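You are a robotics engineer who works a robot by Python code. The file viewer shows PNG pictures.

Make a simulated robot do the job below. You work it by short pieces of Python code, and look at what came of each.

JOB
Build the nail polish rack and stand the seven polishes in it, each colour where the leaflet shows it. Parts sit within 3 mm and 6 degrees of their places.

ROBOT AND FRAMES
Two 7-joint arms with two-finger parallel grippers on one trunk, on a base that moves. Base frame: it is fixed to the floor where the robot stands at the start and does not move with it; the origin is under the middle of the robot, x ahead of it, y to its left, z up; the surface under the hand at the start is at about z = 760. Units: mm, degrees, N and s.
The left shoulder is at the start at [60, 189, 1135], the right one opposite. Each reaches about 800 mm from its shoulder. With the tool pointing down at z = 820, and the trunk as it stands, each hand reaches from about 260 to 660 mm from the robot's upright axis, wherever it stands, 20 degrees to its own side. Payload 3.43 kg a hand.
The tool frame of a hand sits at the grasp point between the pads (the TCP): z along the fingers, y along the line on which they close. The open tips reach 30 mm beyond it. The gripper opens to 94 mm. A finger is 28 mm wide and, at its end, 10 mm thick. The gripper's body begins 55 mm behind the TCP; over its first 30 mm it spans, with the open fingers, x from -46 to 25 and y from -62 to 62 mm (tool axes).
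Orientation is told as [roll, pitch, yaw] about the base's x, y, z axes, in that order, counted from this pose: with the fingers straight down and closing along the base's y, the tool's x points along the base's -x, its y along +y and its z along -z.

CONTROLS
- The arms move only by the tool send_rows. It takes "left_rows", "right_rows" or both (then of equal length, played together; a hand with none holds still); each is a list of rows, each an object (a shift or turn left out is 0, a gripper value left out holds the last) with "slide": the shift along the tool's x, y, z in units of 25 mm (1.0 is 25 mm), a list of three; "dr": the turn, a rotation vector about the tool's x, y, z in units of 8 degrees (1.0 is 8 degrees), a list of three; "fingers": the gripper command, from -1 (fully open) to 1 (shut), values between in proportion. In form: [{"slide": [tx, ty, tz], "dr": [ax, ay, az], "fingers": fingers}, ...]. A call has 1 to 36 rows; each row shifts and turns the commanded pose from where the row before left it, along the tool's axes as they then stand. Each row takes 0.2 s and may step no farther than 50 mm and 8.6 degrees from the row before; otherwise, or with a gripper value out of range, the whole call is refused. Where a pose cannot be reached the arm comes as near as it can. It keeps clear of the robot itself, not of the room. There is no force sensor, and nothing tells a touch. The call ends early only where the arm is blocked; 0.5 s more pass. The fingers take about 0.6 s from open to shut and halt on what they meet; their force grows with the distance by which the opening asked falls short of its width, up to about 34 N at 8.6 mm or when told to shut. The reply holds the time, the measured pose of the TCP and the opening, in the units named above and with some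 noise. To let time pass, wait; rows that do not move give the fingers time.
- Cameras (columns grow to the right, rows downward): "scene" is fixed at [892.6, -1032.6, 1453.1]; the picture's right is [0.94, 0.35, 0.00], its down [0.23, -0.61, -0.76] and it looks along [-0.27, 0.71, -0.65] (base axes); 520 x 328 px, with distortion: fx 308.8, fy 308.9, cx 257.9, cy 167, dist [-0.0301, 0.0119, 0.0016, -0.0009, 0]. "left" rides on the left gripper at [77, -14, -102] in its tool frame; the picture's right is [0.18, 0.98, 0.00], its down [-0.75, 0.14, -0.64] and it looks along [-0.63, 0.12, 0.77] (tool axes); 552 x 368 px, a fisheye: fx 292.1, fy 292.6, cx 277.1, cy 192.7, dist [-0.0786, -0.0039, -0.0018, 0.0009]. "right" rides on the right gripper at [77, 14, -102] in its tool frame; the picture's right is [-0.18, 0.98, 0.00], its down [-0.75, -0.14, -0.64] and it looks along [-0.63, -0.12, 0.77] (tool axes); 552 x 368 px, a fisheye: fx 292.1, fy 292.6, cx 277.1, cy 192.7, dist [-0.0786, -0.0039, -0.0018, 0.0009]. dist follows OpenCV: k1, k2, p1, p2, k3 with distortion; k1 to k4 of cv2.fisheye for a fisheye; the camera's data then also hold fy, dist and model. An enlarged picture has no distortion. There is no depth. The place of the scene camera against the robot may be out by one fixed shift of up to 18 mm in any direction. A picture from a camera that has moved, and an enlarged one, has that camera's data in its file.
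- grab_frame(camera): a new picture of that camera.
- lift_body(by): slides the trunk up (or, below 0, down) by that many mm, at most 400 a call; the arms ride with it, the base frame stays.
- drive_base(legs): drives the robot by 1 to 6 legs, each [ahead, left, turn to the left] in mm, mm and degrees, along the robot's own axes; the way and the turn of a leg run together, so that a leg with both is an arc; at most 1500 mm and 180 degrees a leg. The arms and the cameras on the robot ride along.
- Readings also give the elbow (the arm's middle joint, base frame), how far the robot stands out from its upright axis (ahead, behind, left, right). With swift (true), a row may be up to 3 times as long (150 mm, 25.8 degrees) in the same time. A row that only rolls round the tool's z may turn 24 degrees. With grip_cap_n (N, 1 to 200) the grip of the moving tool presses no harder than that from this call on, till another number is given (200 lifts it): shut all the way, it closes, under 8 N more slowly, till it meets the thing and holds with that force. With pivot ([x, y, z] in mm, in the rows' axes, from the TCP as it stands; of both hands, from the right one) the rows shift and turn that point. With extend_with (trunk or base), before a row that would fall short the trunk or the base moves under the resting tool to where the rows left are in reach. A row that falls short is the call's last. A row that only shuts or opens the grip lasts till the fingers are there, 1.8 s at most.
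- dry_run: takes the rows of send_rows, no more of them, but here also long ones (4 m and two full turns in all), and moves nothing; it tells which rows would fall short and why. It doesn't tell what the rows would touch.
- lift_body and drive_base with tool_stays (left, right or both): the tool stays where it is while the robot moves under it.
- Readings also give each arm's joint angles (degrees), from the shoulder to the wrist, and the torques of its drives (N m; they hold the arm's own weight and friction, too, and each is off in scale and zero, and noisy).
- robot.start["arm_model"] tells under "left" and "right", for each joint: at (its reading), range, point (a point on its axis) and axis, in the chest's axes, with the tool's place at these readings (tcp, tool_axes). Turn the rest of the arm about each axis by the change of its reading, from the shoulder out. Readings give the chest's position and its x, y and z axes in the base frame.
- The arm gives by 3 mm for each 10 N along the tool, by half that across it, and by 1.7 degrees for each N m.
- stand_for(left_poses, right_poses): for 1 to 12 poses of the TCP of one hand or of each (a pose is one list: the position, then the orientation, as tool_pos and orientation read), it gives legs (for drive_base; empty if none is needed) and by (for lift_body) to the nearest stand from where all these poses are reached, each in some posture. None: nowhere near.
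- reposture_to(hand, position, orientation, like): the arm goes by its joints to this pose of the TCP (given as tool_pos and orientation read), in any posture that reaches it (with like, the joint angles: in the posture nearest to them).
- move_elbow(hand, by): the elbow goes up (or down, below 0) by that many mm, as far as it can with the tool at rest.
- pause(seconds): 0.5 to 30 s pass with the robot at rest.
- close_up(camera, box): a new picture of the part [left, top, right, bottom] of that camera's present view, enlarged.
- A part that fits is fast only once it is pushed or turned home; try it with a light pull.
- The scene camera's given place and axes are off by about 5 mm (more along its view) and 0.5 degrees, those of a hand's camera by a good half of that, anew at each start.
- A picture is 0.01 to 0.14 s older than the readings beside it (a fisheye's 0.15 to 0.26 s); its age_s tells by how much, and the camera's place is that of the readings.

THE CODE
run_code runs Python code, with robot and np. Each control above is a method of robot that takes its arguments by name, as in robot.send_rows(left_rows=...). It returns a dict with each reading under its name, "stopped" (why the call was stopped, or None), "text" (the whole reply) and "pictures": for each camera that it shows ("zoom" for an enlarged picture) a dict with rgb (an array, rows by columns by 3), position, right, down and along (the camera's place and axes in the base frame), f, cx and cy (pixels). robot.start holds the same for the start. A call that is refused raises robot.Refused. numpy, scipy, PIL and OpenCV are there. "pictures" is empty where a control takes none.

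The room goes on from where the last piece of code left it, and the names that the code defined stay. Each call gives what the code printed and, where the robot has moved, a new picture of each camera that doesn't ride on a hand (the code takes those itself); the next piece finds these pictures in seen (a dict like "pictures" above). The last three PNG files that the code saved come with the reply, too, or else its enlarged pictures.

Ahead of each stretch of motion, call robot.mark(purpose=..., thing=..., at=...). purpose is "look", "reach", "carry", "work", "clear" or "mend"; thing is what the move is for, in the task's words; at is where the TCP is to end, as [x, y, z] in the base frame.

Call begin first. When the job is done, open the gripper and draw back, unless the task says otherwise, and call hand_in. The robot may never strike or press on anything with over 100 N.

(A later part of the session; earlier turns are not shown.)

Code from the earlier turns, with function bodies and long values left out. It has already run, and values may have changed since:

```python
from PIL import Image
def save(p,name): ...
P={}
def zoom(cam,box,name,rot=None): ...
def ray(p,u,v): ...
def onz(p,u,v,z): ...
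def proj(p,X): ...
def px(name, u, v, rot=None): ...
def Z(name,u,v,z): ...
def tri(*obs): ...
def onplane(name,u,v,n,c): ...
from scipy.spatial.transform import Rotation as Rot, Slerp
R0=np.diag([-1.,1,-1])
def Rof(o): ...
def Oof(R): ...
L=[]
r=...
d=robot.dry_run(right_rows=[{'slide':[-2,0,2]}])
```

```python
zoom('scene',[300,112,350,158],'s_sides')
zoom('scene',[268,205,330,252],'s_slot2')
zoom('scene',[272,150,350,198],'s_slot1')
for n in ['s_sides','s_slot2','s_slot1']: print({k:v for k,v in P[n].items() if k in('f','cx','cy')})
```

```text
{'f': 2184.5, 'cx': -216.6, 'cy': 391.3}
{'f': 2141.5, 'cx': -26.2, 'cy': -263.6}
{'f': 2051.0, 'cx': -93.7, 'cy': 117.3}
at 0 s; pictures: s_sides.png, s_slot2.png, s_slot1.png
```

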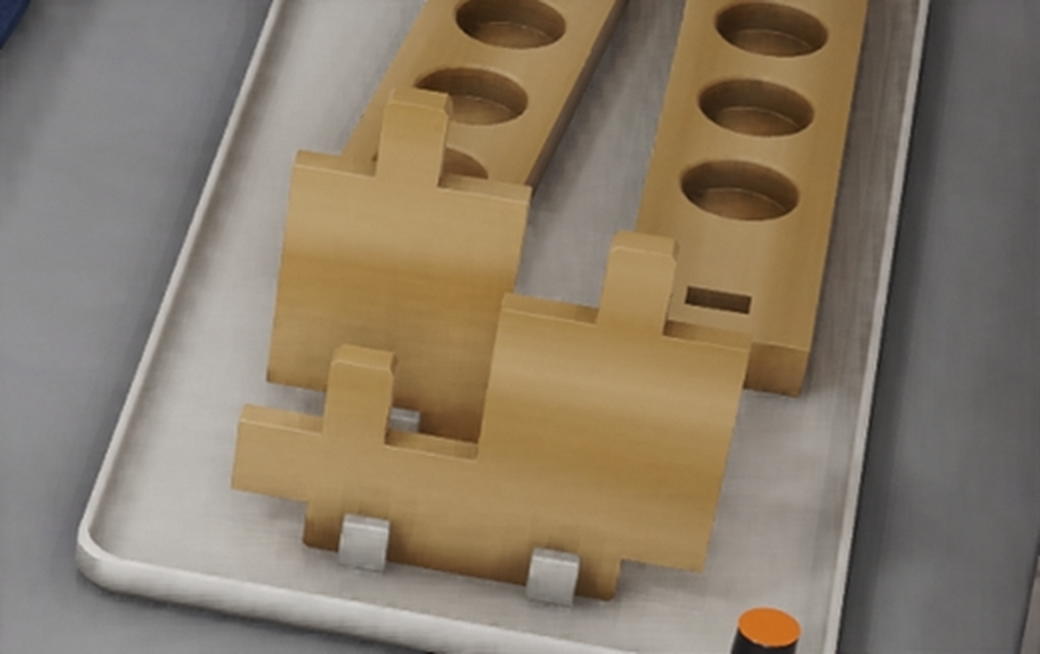

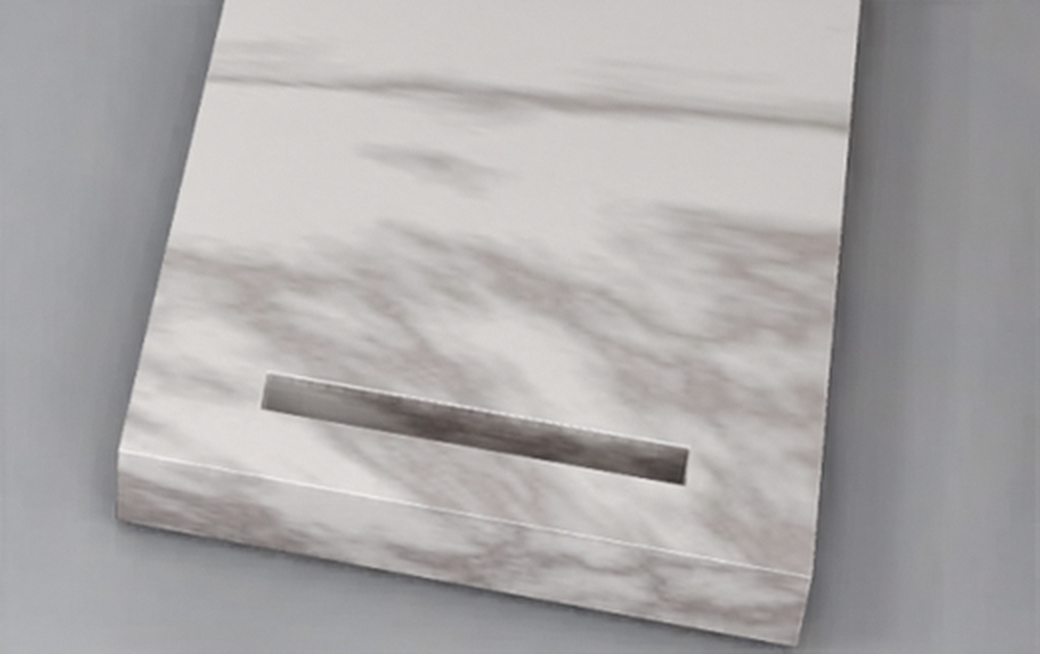

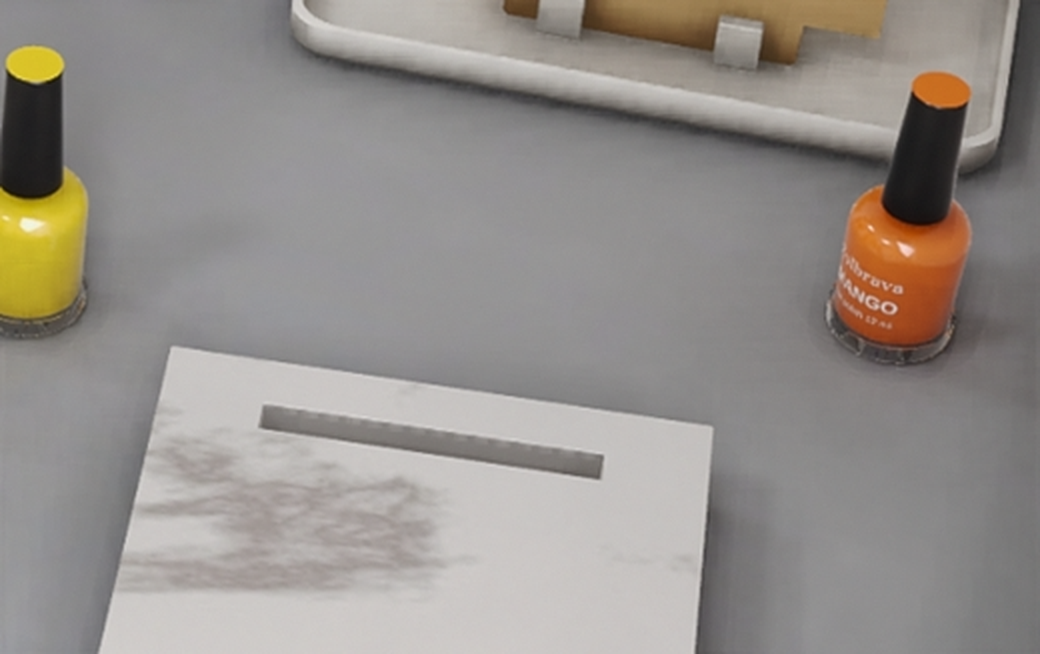

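```python
a=Z('s_sides',304,547,763); b=Z('s_sides',614,601,763); print(a,b)
u=(b-a)/np.linalg.norm(b-a); n=np.array([-u[1],u[0],0]); print('yaw',np.degrees(np.arctan2(u[1],u[0])))
pts={'tabL':(304,547),'tabR':(614,601),'tabLtop':(306,500),'tabRtop':(620,560),'botL':(232,488),'botR':(704,572),'lowL':(241,420),'lowtabL0':(322,434),'lowtabR0':(385,444),'lowtabLtop':(333,360),'lowtabRtop':(389,367),'inner':(477,459),'highL':(502,309),'highR':(746,351),'htabL0':(596,323),'htabR0':(662,334),'htabLtop':(613,246),'htabRtop':(672,254)}
for k,q in pts.items():
    X=onplane('s_sides',*q,n,a@n); print(k,round((X-(a+b)/2)@u,1),X)
print('side2',[Z('s_sides',267,381,777)],[Z('s_sides',*q,852) for q in [(295,165),(527,201),(299,151),(530,187)]])
for z in [778,780]:
    s2=[Z('s_slot2',*q,z) for q in [(261,408),(685,486),(688,448),(267,373)]]; s1=[Z('s_slot1',*q,z) for q in [(259,429),(601,479),(604,455),(262,404)]]
    print(s2,s1,[np.linalg.norm(s[i]-s[(i+1)%4]).round(1) for s in (s1,s2) for i in range(4)], np.linalg.norm(np.mean(s1,0)-np.mean(s2,0)))
o=Z('s_slot1',890,325,760); print('orange',o, onplane('s_slot1',941,91,[0,1,0],o[1]), Z('s_slot1',825,315,760),Z('s_slot1',957,335,760), onplane('s_slot1',917,203,[0,1,0],o[1]),onplane('s_slot1',912,88,[0,1,0],o[1]),onplane('s_slot1',970,94,[0,1,0],o[1]))
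```

```text
[ 754.1 -119.8  763. ] [ 833.6 -114.2  763. ]
yaw 4.029273728706506
tabL -39.8 [ 754.1 -119.8  763. ]
tabR 39.8 [ 833.6 -114.2  763. ]
tabLtop -41.0 [ 753.  -119.9  778. ]
tabRtop 39.3 [ 833.1 -114.2  776.1]
botL -60.1 [ 733.9 -121.2  777.8]
botR 60.3 [ 854.  -112.8  776.9]
lowL -60.0 [ 734.  -121.2  799.4]
lowtabL0 -39.2 [ 754.8 -119.8  799.3]
lowtabR0 -23.2 [ 770.7 -118.6  799.5]
lowtabLtop -38.9 [ 755.  -119.7  822.2]
lowtabRtop -25.0 [ 768.9 -118.8  822.8]
inner 0.0 [ 793.9 -117.   799.6]
highL 0.0 [ 793.9 -117.   845.1]
highR 59.1 [ 852.8 -112.8  844.4]
htabL0 22.8 [ 816.6 -115.4  845.5]
htabR0 38.8 [ 832.6 -114.3  845.4]
htabLtop 23.5 [ 817.3 -115.3  868. ]
htabRtop 37.4 [ 831.2 -114.4  868.3]
side2 [array([730.8, -70.2, 777. ])] [array([732.9, -81.7, 852. ]), array([791.3, -77.5, 852. ]), array([732.3, -74.8, 852. ]), array([790.8, -70.9, 852. ])]
[array([ 768.9, -531.4,  778. ]), array([ 849.9, -520.4,  778. ]), array([ 848.4, -511.6,  778. ]), array([ 767.5, -523. ,  778. ])] [array([ 739.9, -321.5,  778. ]), array([ 820.5, -309.7,  778. ]), array([ 819.4, -301.3,  778. ]), array([ 738.2, -312.7,  778. ])] [np.float64(81.5), np.float64(8.5), np.float64(82.0), np.float64(9.0), np.float64(81.7), np.float64(8.9), np.float64(81.7), np.float64(8.5)] 212.314084848368
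[array([ 769.3, -532.9,  780. ]), array([ 850. , -521.9,  780. ]), array([ 848.5, -513.1,  780. ]), array([ 767.9, -524.5,  780. ])] [array([ 740.3, -323.6,  780. ]), array([ 820.7, -311.8,  780. ]), array([ 819.6, -303.5,  780. ]), array([ 738.6, -314.8,  780. ])] [np.float64(81.3), np.float64(8.4), np.float64(81.8), np.float64(9.0), np.float64(81.4), np.float64(8.9), np.float64(81.4), np.float64(8.5)] 211.68814621985808
orange [ 875.2 -209.   760. ] [ 874.6 -209.   835.6] [ 859.1 -211.   760. ] [ 891.7 -206.9  760. ] [ 875.  -209.   800.3] [ 867.8 -209.   834.6] [ 881.4 -209.   836.6]
at 0 s; pictures: none, as the robot has not moved
```

```python
S={}
def upd(r):
    for k,v in r.items():
        if k not in('pictures','text'): S[k]=v
    return r
upd(robot.start)
def pose(h): return np.array(S[h+'_tool_pos'],float),Rof(S[h+'_orientation'])
def status(h=None):
    print('t',S['t'],'stopped',S['stopped'],'base',S['robot x, y, heading'],'chest',S['chest position'])
    for a in ([h] if h else ['left','right']):
        print(a,S[a+'_tool_pos'],S[a+'_orientation'],'gap',S[a+'_finger_gap'],'q',S[a+'_joint angles'],'elbow',S[a+'_elbow'],'tau',S[a+'_joint torques'])
def fing(gap): return float(np.clip(1-2*gap/94,-1,1))
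def path(h,wps,step=38,ang=7.5,blend=40,acc=2.5,dec=3.0,start=None,n=None):
    """wps: list of (pos, orientation or R). Gives poses, one a row, on a rounded path."""
    p0,Ra=start if start else pose(h)
    Ps=[p0]+[np.array(w[0],float) for w in wps]; Rs=[Ra]
    for w in wps: Rs.append(Rs[-1] if len(w)<2 or w[1] is None else (Rof(w[1]) if np.ndim(w[1])==1 else w[1]))
    sl=Slerp(np.arange(len(Ps)),Rot.from_matrix(Rs))
    lin=lambda s:np.array([np.interp(s,np.arange(len(Ps)),np.array(Ps)[:,k]) for k in range(3)])
    Ls=[np.linalg.norm(Ps[i+1]-Ps[i])+1e-6 for i in range(len(Ps)-1)]
    bl=blend if np.ndim(blend) else [blend]*len(Ps)
    pts=[(Ps[0],0.)]; s0=0.
    for i in range(1,len(Ps)):
        if i<len(Ps)-1:
            fa=min(.5,bl[i-1]/Ls[i-1]); fb=min(.5,bl[i-1]/Ls[i]); sa,sb=i-fa,i+fb
        else: sa=sb=i
        for s in np.linspace(s0,sa,40)[1:]: pts.append((lin(s),s))
        if sb>sa:
            for t in np.linspace(0,1,20)[1:]: pts.append(((1-t)**2*lin(sa)+2*t*(1-t)*Ps[i]+t*t*lin(sb),(1-t)**2*sa+2*t*(1-t)*i+t*t*sb))
        s0=sb
    X=np.array([p for p,s in pts]); ss=np.clip([s for p,s in pts],0,len(Ps)-1); RR=sl(ss)
    e=np.maximum(np.linalg.norm(np.diff(X,axis=0),axis=1)/step,np.degrees((RR[:-1].inv()*RR[1:]).magnitude())/ang)+1e-9
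    E=np.r_[0,np.cumsum(e)]
    N=n or 1
    while True:
        k=np.arange(N)+.5; v=np.minimum(1,np.minimum(k/acc,(N-k)/dec))
        if v.sum()>=E[-1] or n: break
        N+=1
    T=np.cumsum(v)/v.sum()*E[-1]
    return [(np.array([np.interp(t,E,X[:,k]) for k in range(3)]),sl(min(np.interp(t,E,ss),len(Ps)-1)).as_matrix()) for t in T]
def torows(h,poses,gap=None,start=None):
    p,R=start if start else pose(h); rows=[]
    for q,Q in poses:
        row={'slide':[float(x) for x in R.T@(q-p)/25],'dr':[float(x) for x in Rot.from_matrix(R.T@Q).as_rotvec(degrees=True)/8]}
        if gap is not None: row['fingers']=fing(gap)
        rows.append(row); p,R=q,Q
    return rows
def send(h,rows,**kw):
    for i in range(0,len(rows),36):
        r=upd(robot.send_rows(**{h+'_rows':rows[i:i+36]},**kw))
        if r['stopped']: print('STOPPED',r['stopped']); break
    return r
def dry(h,rows):
    if len(rows)>36: rows=rows[:36]; print('(first 36 rows)')
    t=robot.dry_run(**{h+'_rows':rows})['text']; return t
def move(h,wps,gap=None,**kw):
    rows=torows(h,path(h,wps,**kw),gap); t=dry(h,rows)
    if 'every row' not in t: raise RuntimeError(t)
    r=send(h,rows); status(h); return r
robot.mark(purpose='reach',thing='side piece (left hand drawn in to clear the wall shelf, then up to the table)',at=[280,270,1084])
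move('left',[([280,270,1084],[0,0,0])])
print(S['stands out'],S['right_tool_pos'])
```

```text
t 2.6 stopped None base [-1.9, 0.4, -0.1] chest [0.7, 0.8, 1134.9]
left [279.5, 270.9, 1085.4] [-0.1, 0.0, 0.0] gap 93.9 q [20.7, -5.5, 3.5, 135.7, 0.2, 46.3, -20.8] elbow [73.6, 194.1, 1453.9] tau [0.8, -5.99, -5.35, -4.43, -0.07, 0.03, 0.29]
[346.0, 230.0, 333.0, 352.0] [294.4, -289.7, 1089.6]
at 3 s; pictures: scene
```

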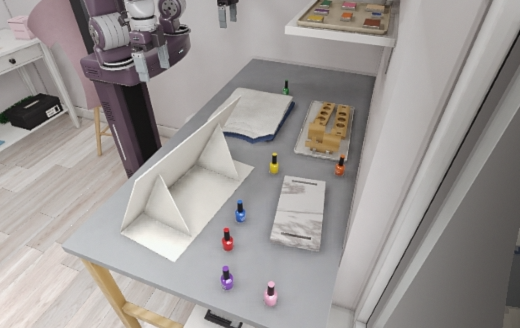

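```python
def frame(cam,name):
    p=robot.grab_frame(camera=cam)['pictures'][cam]; P[name]=p
    im=Image.fromarray(p['rgb']); 
    if cam!='scene': im=im.rotate(180)
    im.resize((im.width*2,im.height*2),Image.LANCZOS).save(name+'.png'); return p
for c in ['left','right']:
    p=frame(c,c+'1')
    with np.printoptions(precision=4): print(p['position'],p['right'],p['down'],p['along'])
```

```text
[ 203.9  256.4 1187.2] [-0.1848  0.9827 -0.0012] [0.7532 0.1425 0.6423] [ 0.6314  0.1178 -0.7665]
[ 216.8 -276.3 1191.1] [0.184  0.9829 0.0009] [ 0.7554 -0.1421  0.6397] [ 0.6289 -0.1171 -0.7686]
at 3 s; pictures: left1.png, right1.png
```

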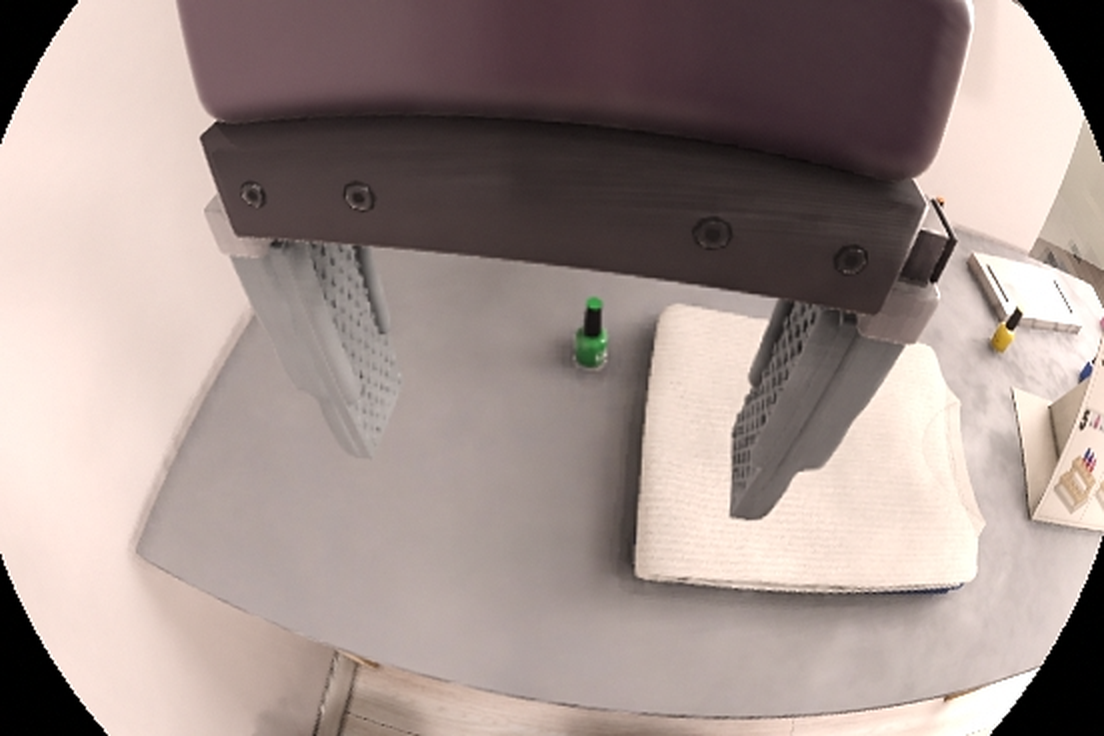

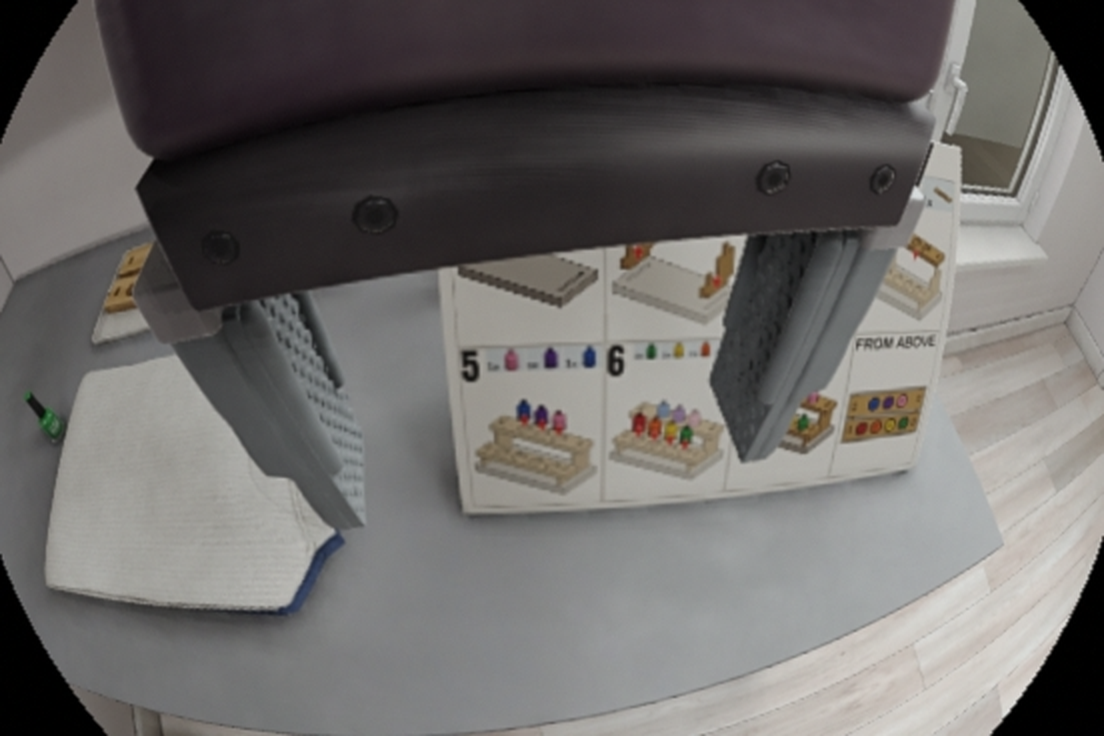

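```python
zoom('left',[0,90,70,220],'c2')
robot.mark(purpose='reach',thing='side piece (drive up to the table)',at=[572,-360,1088])
r=upd(robot.drive_base(legs=[[278,-70,0]])); status()
frame('right','right2'); frame('left','left2')
```

```text
t 5.0 stopped None base [277.3, -70.7, 0.0] chest [277.0, -70.8, 1134.5]
left [555.6, 201.1, 1084.7] [0.0, 0.1, 0.1] gap 93.9 q [20.5, -5.3, 3.5, 135.7, -0.1, 46.2, -20.4] elbow [348.6, 122.5, 1454.4] tau [0.92, -6.48, -5.05, -4.41, -0.06, -0.01, 0.3]
right [570.7, -360.6, 1087.6] [0.0, 0.1, 0.2] gap 94.1 q [23.4, -7.2, 12.3, 126.2, 0.0, 48.7, -23.4] elbow [360.4, -271.9, 1448.8] tau [0.27, -4.88, -6.26, -4.83, -0.02, 0.02, -0.05]
at 5 s; pictures: scene, c2.png, right2.png, left2.png
```

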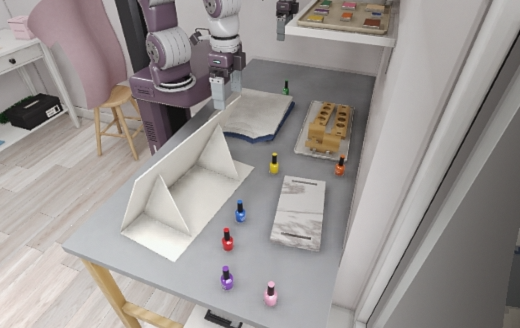

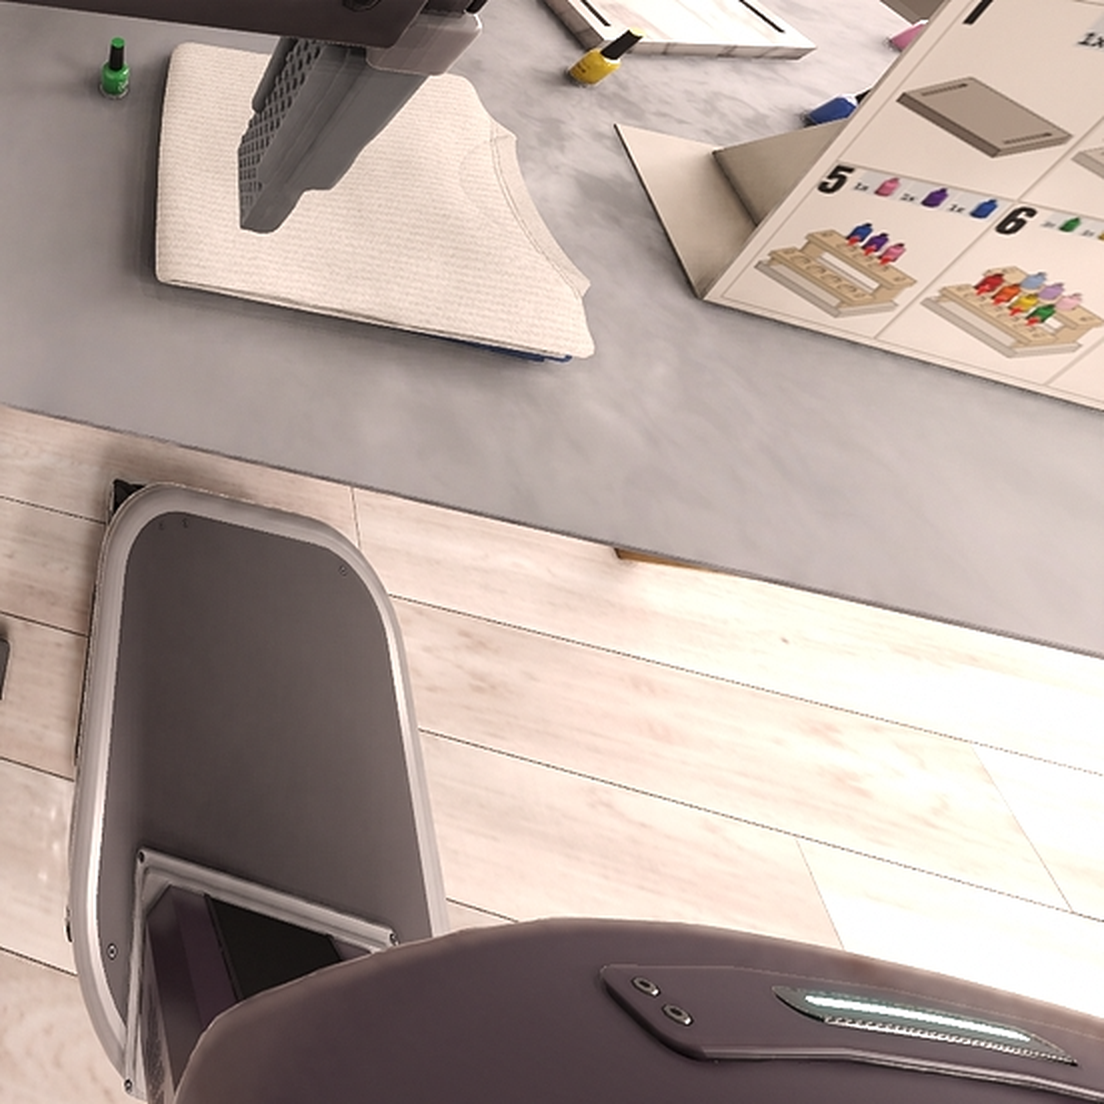

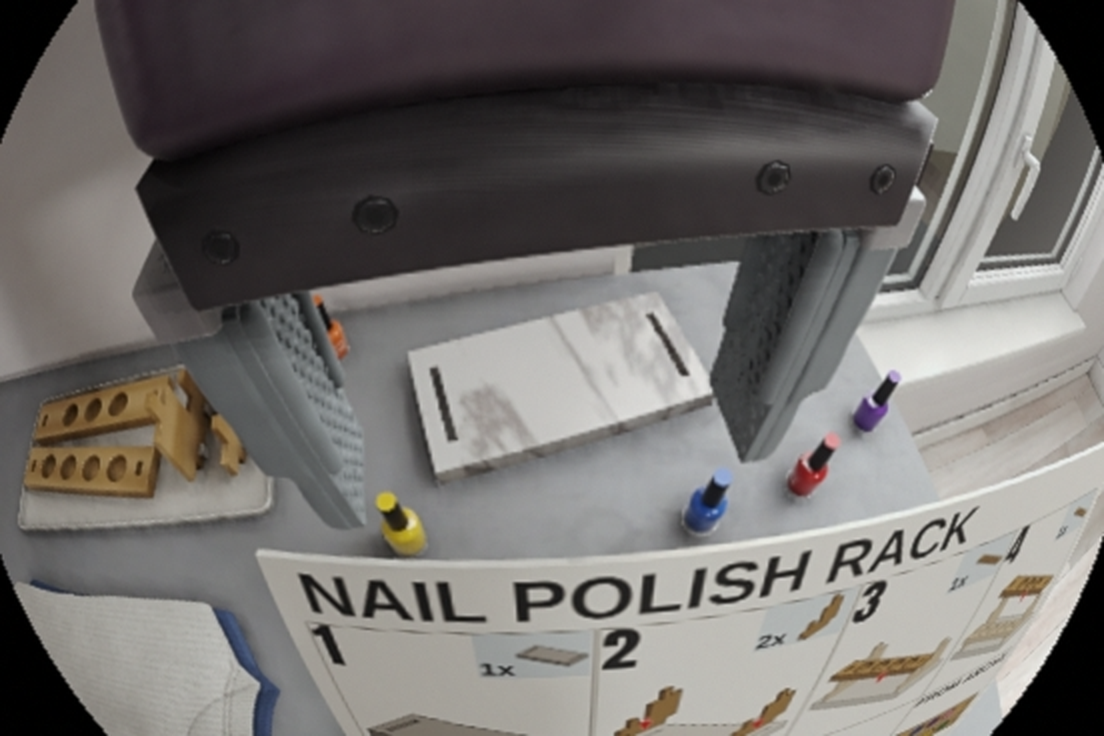

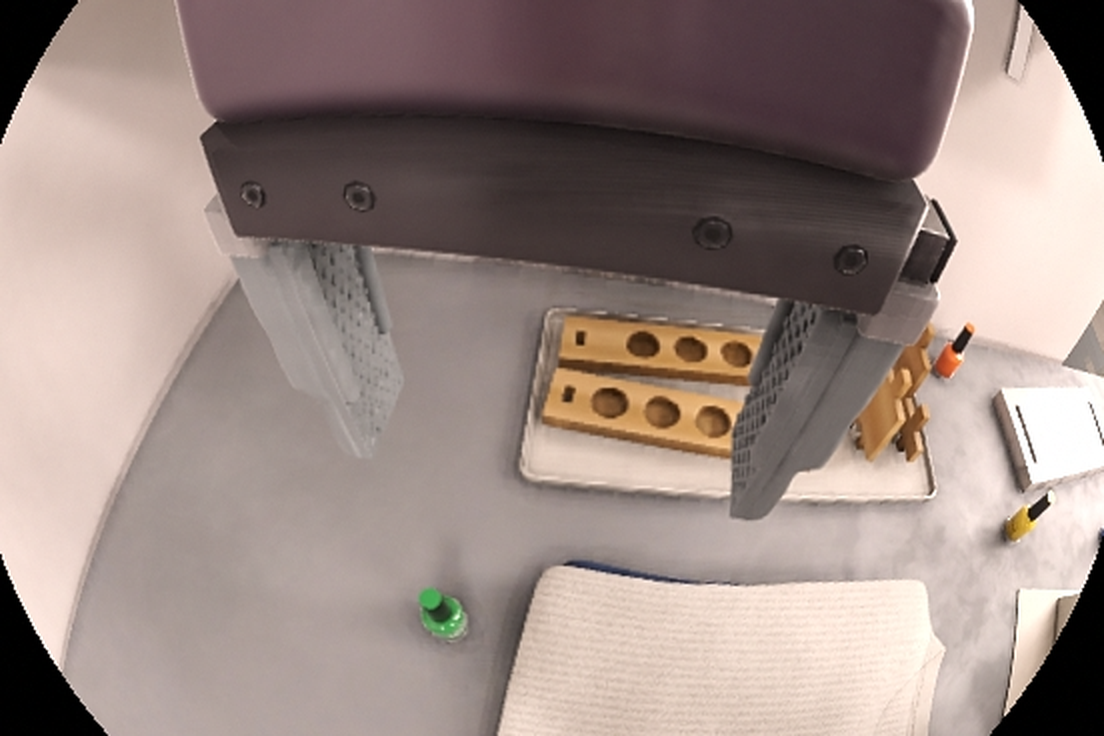

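```python
def look(cam,X,size,name):
    p=robot.grab_frame(camera=cam)['pictures'][cam]
    u,v=proj(p,X)[0]; d=np.linalg.norm(np.array(X,float)-p['position']); w=size/d*p['f']/2
    H,W=p['rgb'].shape[:2]; hh=w if cam!='scene' else w*H/W
    box=[max(0,u-w),max(0,v-hh),min(W,u+w),min(H,v+hh)]
    q=zoom(cam,[float(round(b)) for b in box],name); q['tool']={h:pose(h) for h in('left','right')}; q['cam']=cam
    return q
look('right',[795,-415,778],290,'r2_base')
look('right',[790,-20,800],300,'r2_tray')
zoom('right',[20,0,150,110],'r2_leaf')
```

```text
at 5 s; pictures: r2_base.png, r2_tray.png, r2_leaf.png
```

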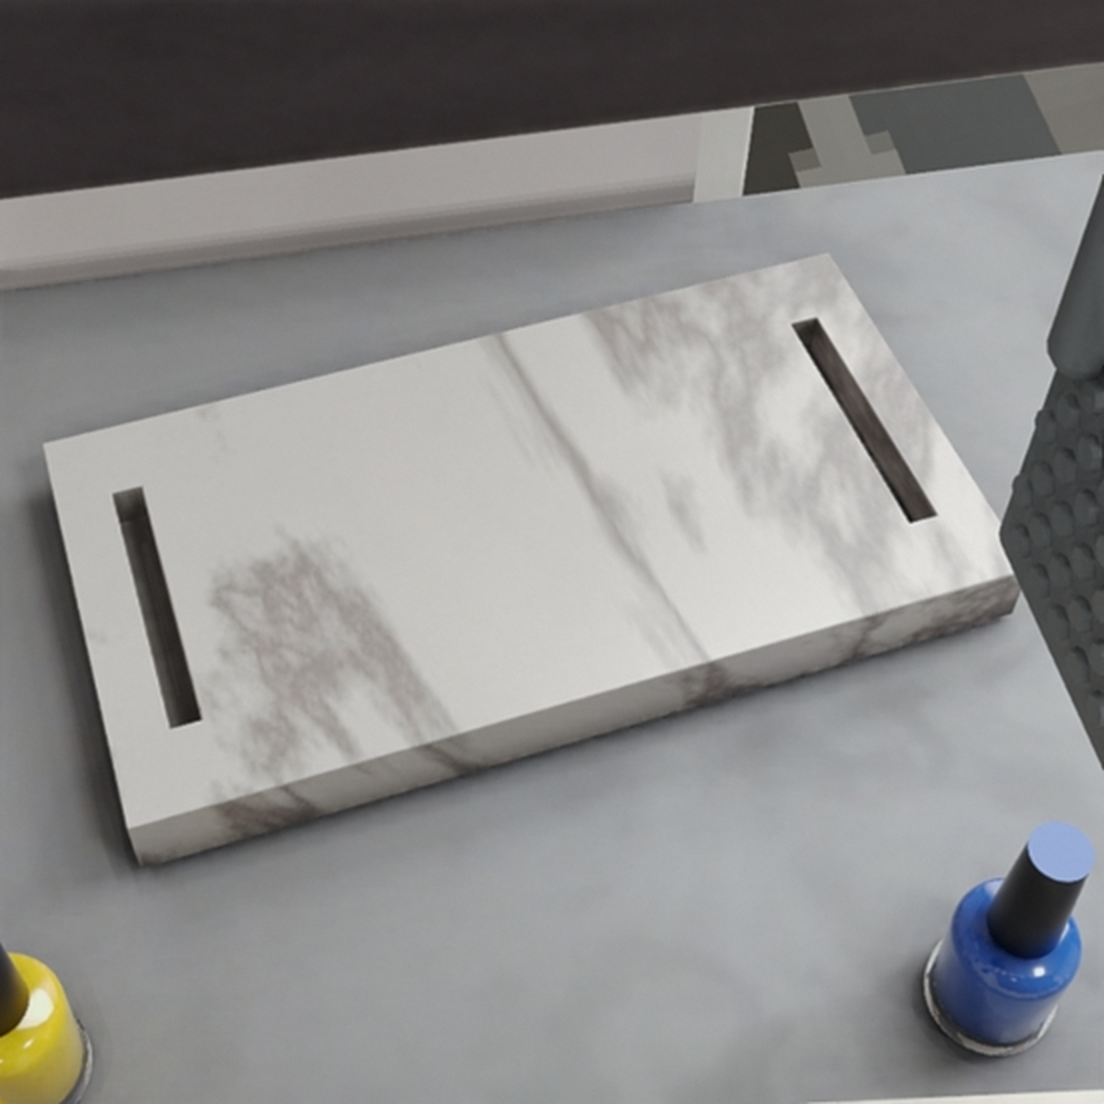

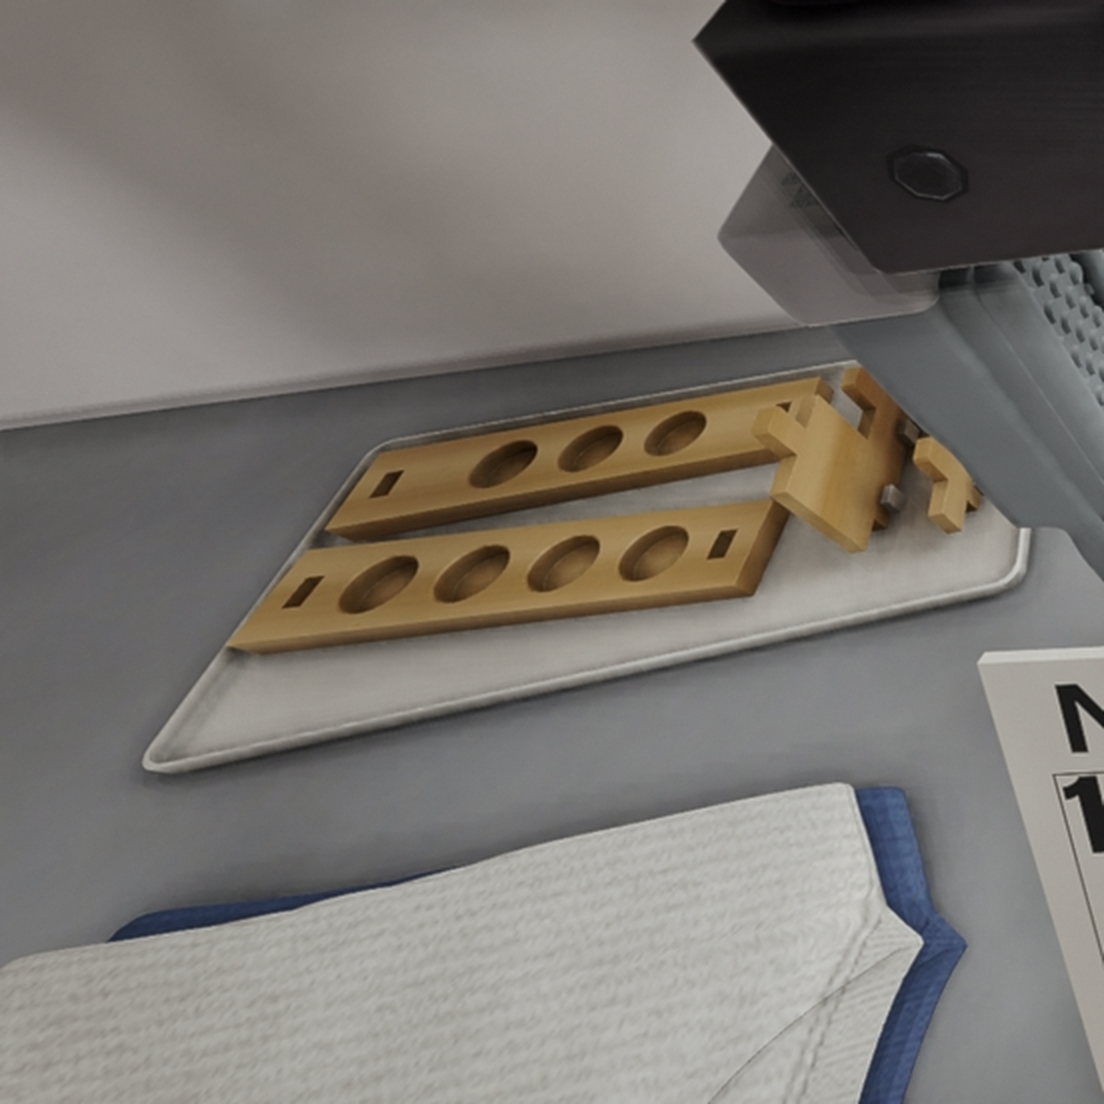

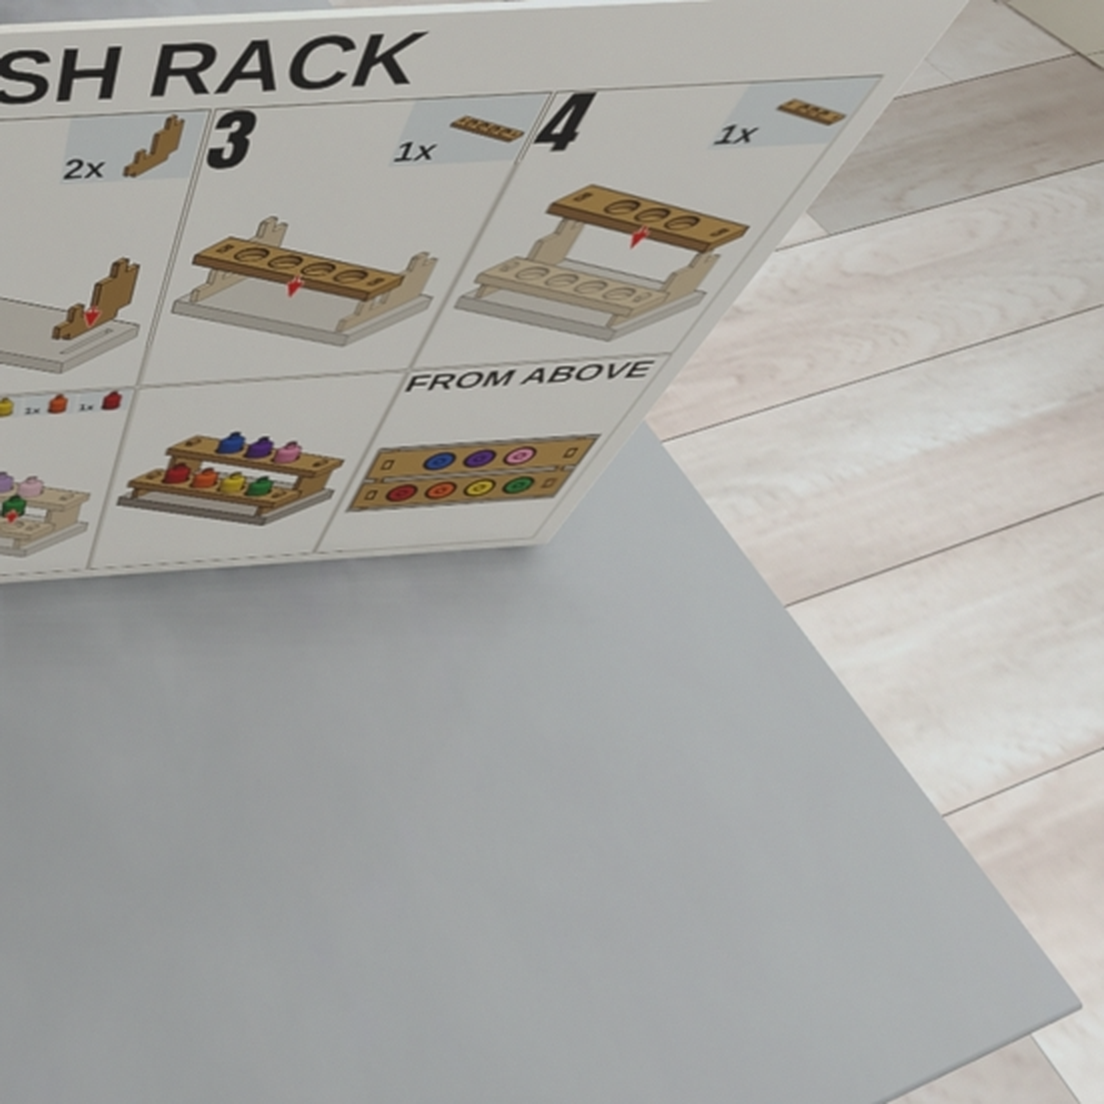

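```python
p,R=pose('right')
look('right',p+R@[0,47,15],70,'r2_fA')
look('right',p+R@[0,-47,15],70,'r2_fB')
look('scene',p+R@[0,0,-40],330,'s2_hand')
```

```text
at 5 s; pictures: r2_fA.png, r2_fB.png, s2_hand.png
```

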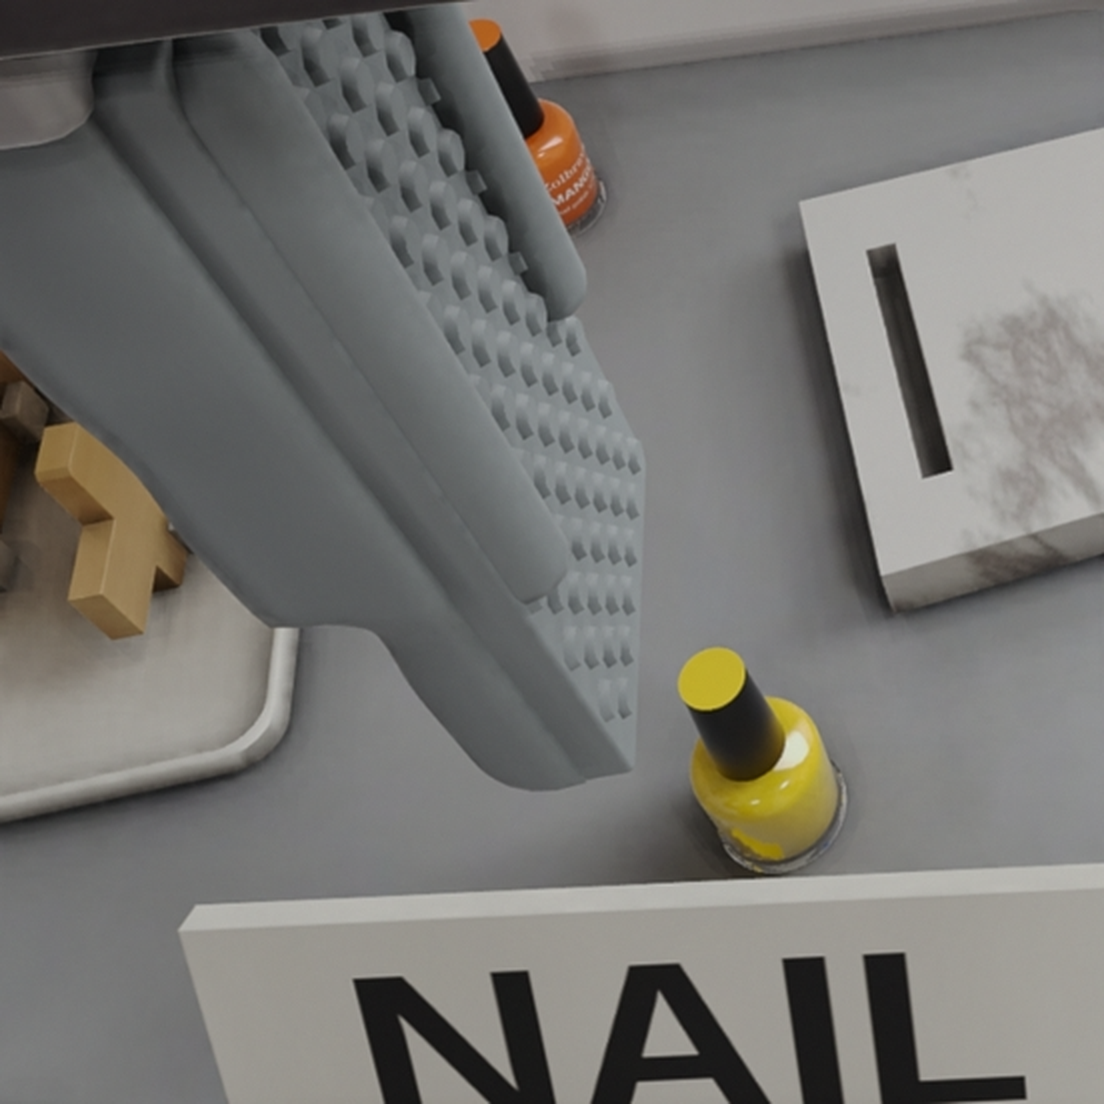

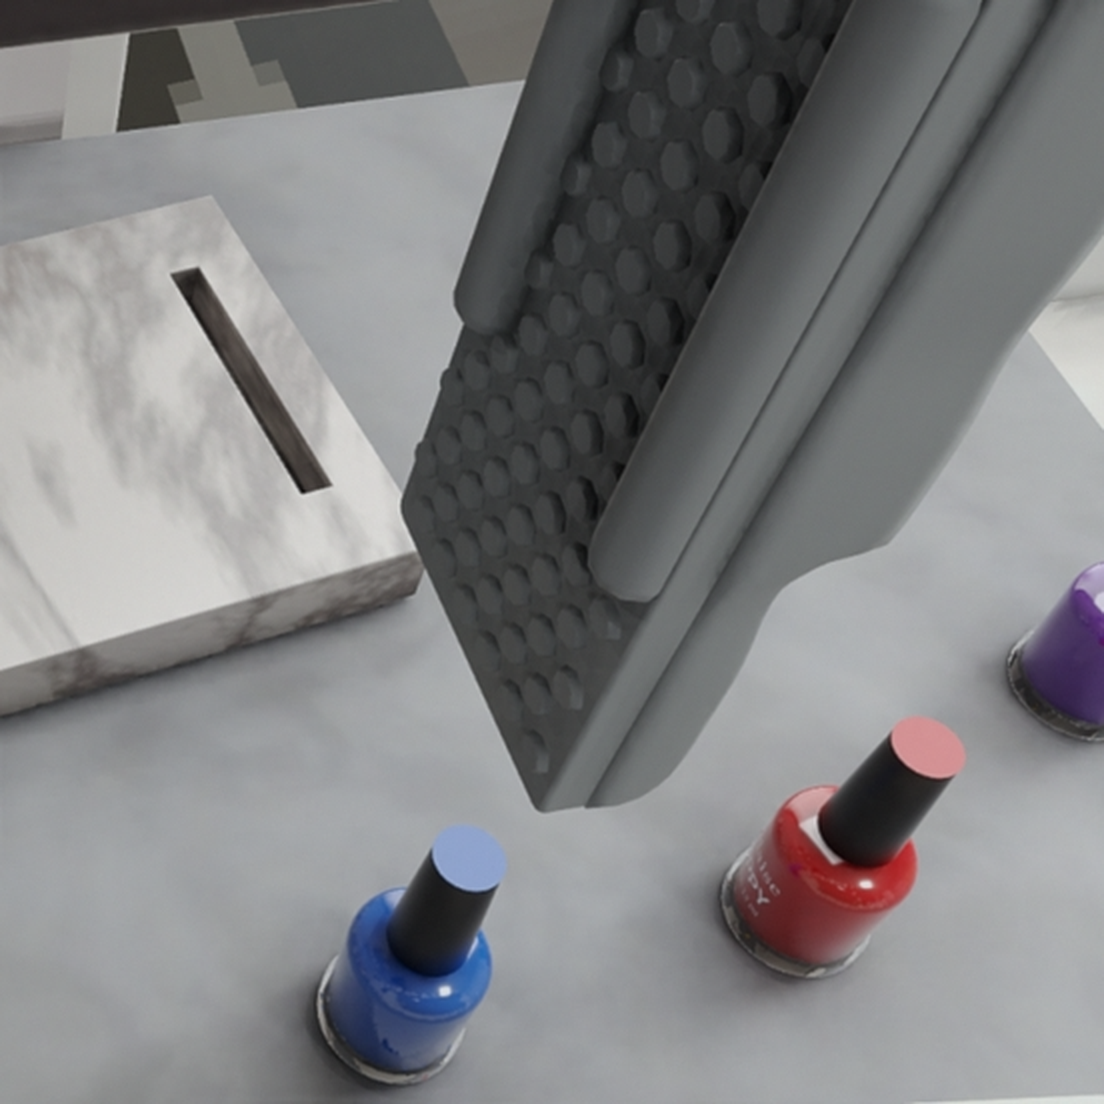

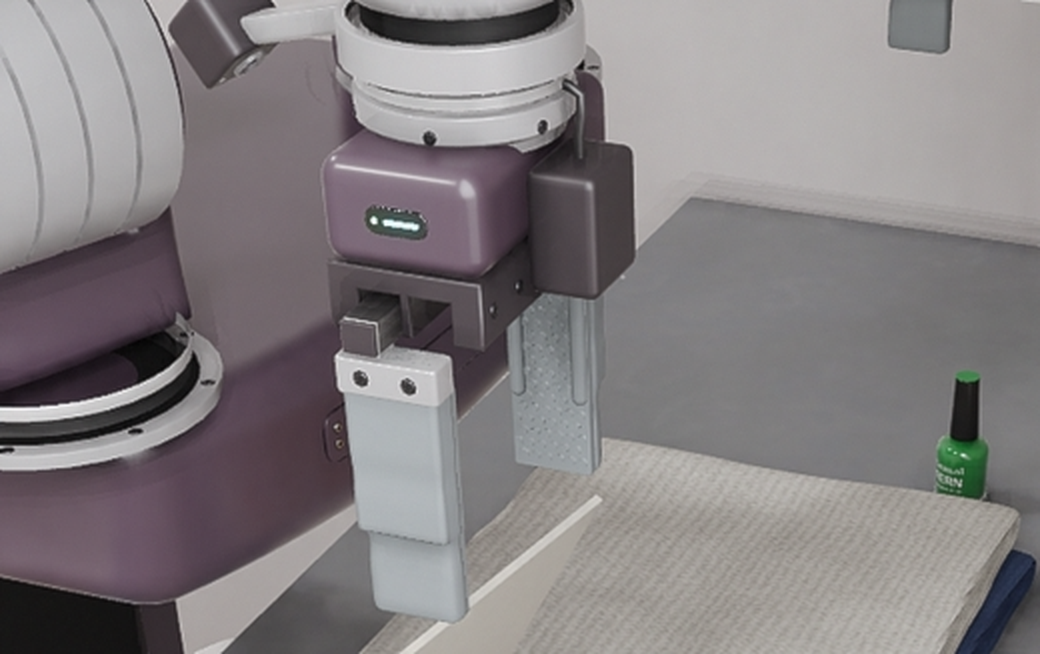

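```python
from scipy.optimize import least_squares
def camR(p):
    M=np.stack([p['right'],p['down'],p['along']],1); U,_,Vt=np.linalg.svd(M); return U@Vt
NP={'right':np.array([77.,14,-102]),'left':np.array([77.,-14,-102])}
def orth(r,a):
    r=np.array(r)/np.linalg.norm(r); a=np.array(a); a=a-r*(a@r); a/=np.linalg.norm(a); return np.stack([r,np.cross(a,r),a],1)
NR={'right':orth([-0.1838,0.983,0],[-0.6300,-0.1178,0.7676]),'left':orth([0.1838,0.983,0],[-0.6300,0.1178,0.7676])}
STOPS={}   # id -> dict(hand,p,R,gap)
def mkstop(h,p):
    Rt=camR(p)@NR[h].T; pt=np.array(p['position'])-Rt@NP[h]
    key=(h,)+tuple(np.round(p['position'],1))
    if key not in STOPS:
        if 'tool' in p:
            p2,R2=p['tool'][h]; pt=(pt+p2)/2; Rt=Rot.from_matrix([Rt,R2]).mean().as_matrix()
        STOPS[key]=dict(h=h,p=pt,R=Rt,gap=p.get('gap',{}).get(h,94.))
    return key
def camof(name):
    p=P[name]
    if 'cam' in p: return p['cam']
    if abs(p['position'][1]+1032.6)<1: return 'scene'
    return 'right' if p['right'][0]>0 else 'left'
OBS=[]  # (picture, point, u, v)
def ob(name,**kw):
    for k,q in kw.items(): OBS.append((name,k,q[0],q[1]))
ob('s_slot1',FL=(170,346),BL=(713,427),s1fr=(259,429),s1br=(601,479),s1bl=(604,455),s1fl=(262,404),yellow=(35,64),orange=(941,91))
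ob('s_slot2',BR=(812,576),FR=(119,451),s2fr=(261,408),s2br=(685,486),s2bl=(688,448),s2fl=(267,373))
ob('s_base',blue=(81,265)); ob('s_pol',red=(397,207))
ob('r2_base',FL=(130,828),BL=(44,443),BR=(829,253),s1fr=(202,720),s1br=(142,487),s1bl=(113,493),s1fl=(171,728),s2fr=(937,516),s2br=(817,318),s2bl=(791,324),s2fl=(909,522),blue=(1060,852))
ob('r2_fA',FL=(883,574),BL=(799,201),s1fr=(953,470),s1br=(895,244),s1bl=(866,250),s1fl=(922,477),yellow=(712,679),leafTL=(179,931),fAn=(633,769),fAf=(646,462),a_lowL=(69,600),a_lowR=(105,606))
ob('r2_fB',BR=(212,196),s2fr=(331,486),s2br=(199,267),s2bl=(170,273),s2fl=(302,492),blue=(469,859),red=(927,748),fBn=(540,812),fBf=(401,508))
ob('s2_hand',fAn=(517,463),fAf=(593,473),leafTL=(597,495))
ob('s_sides',a_lowL=(245,405),a_lowR=(241,420),b_hiL=(299,151),b_hiR=(295,165))
ob('r2_tray',b_hiL=(772,492),b_hiR=(792,496),sh4FL=(226,646),sh4FR=(738,570),sh3BR=(821,377))
ob('s_tray',sh4FL=(462,66),sh3BR=(660,388))
ob('l_tray',sh4FL=(61,478),sh4FR=(668,583),a_lowR=(985,563),a_lowL=(966,561))
ob('c',leafTL=(680,20),leafBL=(432,420),leafC=(402,192),FL=(427,93)); ob('a',leafBL=(135,968)); ob('s_leaf',leafC=(708,301))
P['s2_hand']['fstop']=mkstop('right',P['r2_base'])
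LEVEL=[['FL','BL','BR','FR','s1fr','s1br','s1bl','s1fl','s2fr','s2br','s2bl','s2fl'],['yellow','orange','blue','red']]
CAL={}; PTS={}
def BA(verbose=True):
    global CAL,PTS
    obs=[]
    for name,k,u,v in OBS:
        c=camof(name); p=P[name]; st=mkstop(c,p) if c!='scene' else p.get('fstop')
        uu,vv=px(name,u,v,rot=c!='scene'); obs.append((name,k,c,st,np.array([(uu-p['cx'])/p['f'],(vv-p['cy'])/p['f']]),p['f']))
    names=sorted({o[1] for o in obs if o[1] not in('fAn','fAf','fBn','fBf')}); stops=sorted({o[3] for o in obs if o[3]})
    X0=[]
    for k in names:
        if k in PTS: X0.append(PTS[k]); continue
        oo=[(n,u,v) for n,kk,u,v in OBS if kk==k]
        X0.append(tri(*oo)[0] if len({tuple(P[n]['position']) for n,u,v in oo})>1 else Z(*oo[0],800))
    X0=np.array(X0); sc=robot.start['pictures']['scene']; Rs=camR(sc); ps=np.array(sc['position'])
    ns=len(stops); si={s:i for i,s in enumerate(stops)}; ni={k:i for i,k in enumerate(names)}
    def unpack(x):
        e=x[:18].reshape(3,6); f=x[18:21]; d=x[21:21+6*ns].reshape(ns,6); X=X0+x[21+6*ns:].reshape(-1,3)
        rv=lambda w:Rot.from_rotvec(np.radians(w)).as_matrix()
        cal={'scene':(ps+e[0,:3],Rs@rv(e[0,3:])),'right':(NP['right']+e[1,:3],NR['right']@rv(e[1,3:])),'left':(NP['left']+e[2,:3],NR['left']@rv(e[2,3:]))}
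        dR=rv(d[:,3:]); T={s:(STOPS[s]['p']+d[i,:3],dR[i]@STOPS[s]['R']) for s,i in si.items()}
        return e,f,d,X,cal,T
    def res(x,full=False):
        e,f,d,X,cal,T=unpack(x); out=[]
        for name,k,c,st,m,fo in obs:
            if c=='scene': pc,Rc=cal[c]
            else: pc=T[st][0]+T[st][1]@cal[c][0]; Rc=T[st][1]@cal[c][1]
            if k in ni: Y=X[ni[k]]; sg=1.0
            else:
                Y=T[st][0]+T[st][1]@np.array([(14+f[0])*(1 if k[2]=='n' else -1),(STOPS[st]['gap']/2+f[1])*(1 if k[1]=='A' else -1),30+f[2]]); sg=2.
            q=Rc.T@(Y-pc); out+=list((q[:2]/q[2]-m)*fo/sg)
        if full: return np.array(out).reshape(-1,2)
        for g in LEVEL:
            z=np.array([X[ni[k],2] for k in g if k in ni]); out+=list((z-z.mean())/0.15)
        return np.r_[out,e[0,:3]/10,e[0,3:]/.4,e[1:,:3].ravel()/2,e[1:,3:].ravel()/.25,f/[.7,1,1],d[:,:3].ravel()/.65,d[:,3:].ravel()/.09,(X-X0).ravel()/300]
    s=least_squares(res,np.zeros(21+6*ns+X0.size),loss='soft_l1',f_scale=2.,x_scale='jac',max_nfev=40)
    e,f,d,X,cal,T=unpack(s.x); CAL=dict(cal=cal,T=T,f=f); PTS={k:X[i] for k,i in ni.items()}
    if verbose:
        C=np.linalg.inv(s.jac.T@s.jac); sd=np.sqrt(np.diag(C))
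        with np.printoptions(precision=2): print('errors scene/right/left\n',e,'\nsd\n',sd[:18].reshape(3,6),'finger',f)
        rr=res(s.x,True); print('rms',rr.std().round(2),[(o[0],o[1],r.round(1)) for o,r in zip(obs,rr) if np.abs(r).max()>2])
    return s
BA()
for k,v in PTS.items(): print(k,v)
```

```text
errors scene/right/left
 [[ 9.44  5.7  -2.57  0.17  0.11  0.03]
 [-3.53 -0.46  1.58  0.02  0.03  0.09]
 [ 0.69  1.3  -1.62 -0.14  0.26  0.02]] 
sd
 [[4.07 4.96 3.76 0.14 0.19 0.15]
 [0.73 0.47 1.29 0.15 0.15 0.12]
 [1.55 1.76 1.63 0.18 0.24 0.17]] finger [-0.1   2.07 -0.02]
rms 0.86 [('r2_fA', 'a_lowR', array([1.7, 3.5])), ('r2_tray', 'b_hiR', array([1.7, 2.4])), ('r2_tray', 'sh4FR', array([-1. , -4.8])), ('c', 'FL', array([5.7, 1.2]))]
BL [ 852.9 -278.1  781.1]
BR [ 887.  -527.6  781.2]
FL [ 723.  -296.1  781.2]
FR [ 757.6 -545.6  781.1]
a_lowL [ 743.8 -101.7  796.5]
a_lowR [ 743.7 -108.6  795.4]
b_hiL [741.2 -53.2 844. ]
b_hiR [741.4 -59.8 843. ]
blue [ 651.9 -499.   833.2]
leafBL [ 415.1 -241.5  763.4]
leafC [ 606.1 -266.8  759. ]
leafTL [ 564.5 -261.1 1023.3]
orange [ 885.4 -198.1  833.2]
red [ 658.2 -599.3  833.2]
s1bl [ 830.5 -297.   781.1]
s1br [ 831.4 -305.4  781.1]
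s1fl [ 749.8 -308.   781.1]
s1fr [ 751.  -316.2  781.1]
s2bl [ 859.  -507.   781.2]
s2br [ 860.3 -515.7  781.1]
s2fl [ 778.8 -518.1  781.2]
s2fr [ 779.8 -526.4  781.1]
sh3BR [874.6   3.  778.1]
sh4FL [744.5 249.1 777.4]
sh4FR [736.    4.1 774.8]
yellow [ 676.1 -265.   833.2]
at 5 s; pictures: none, as the robot has not moved
```

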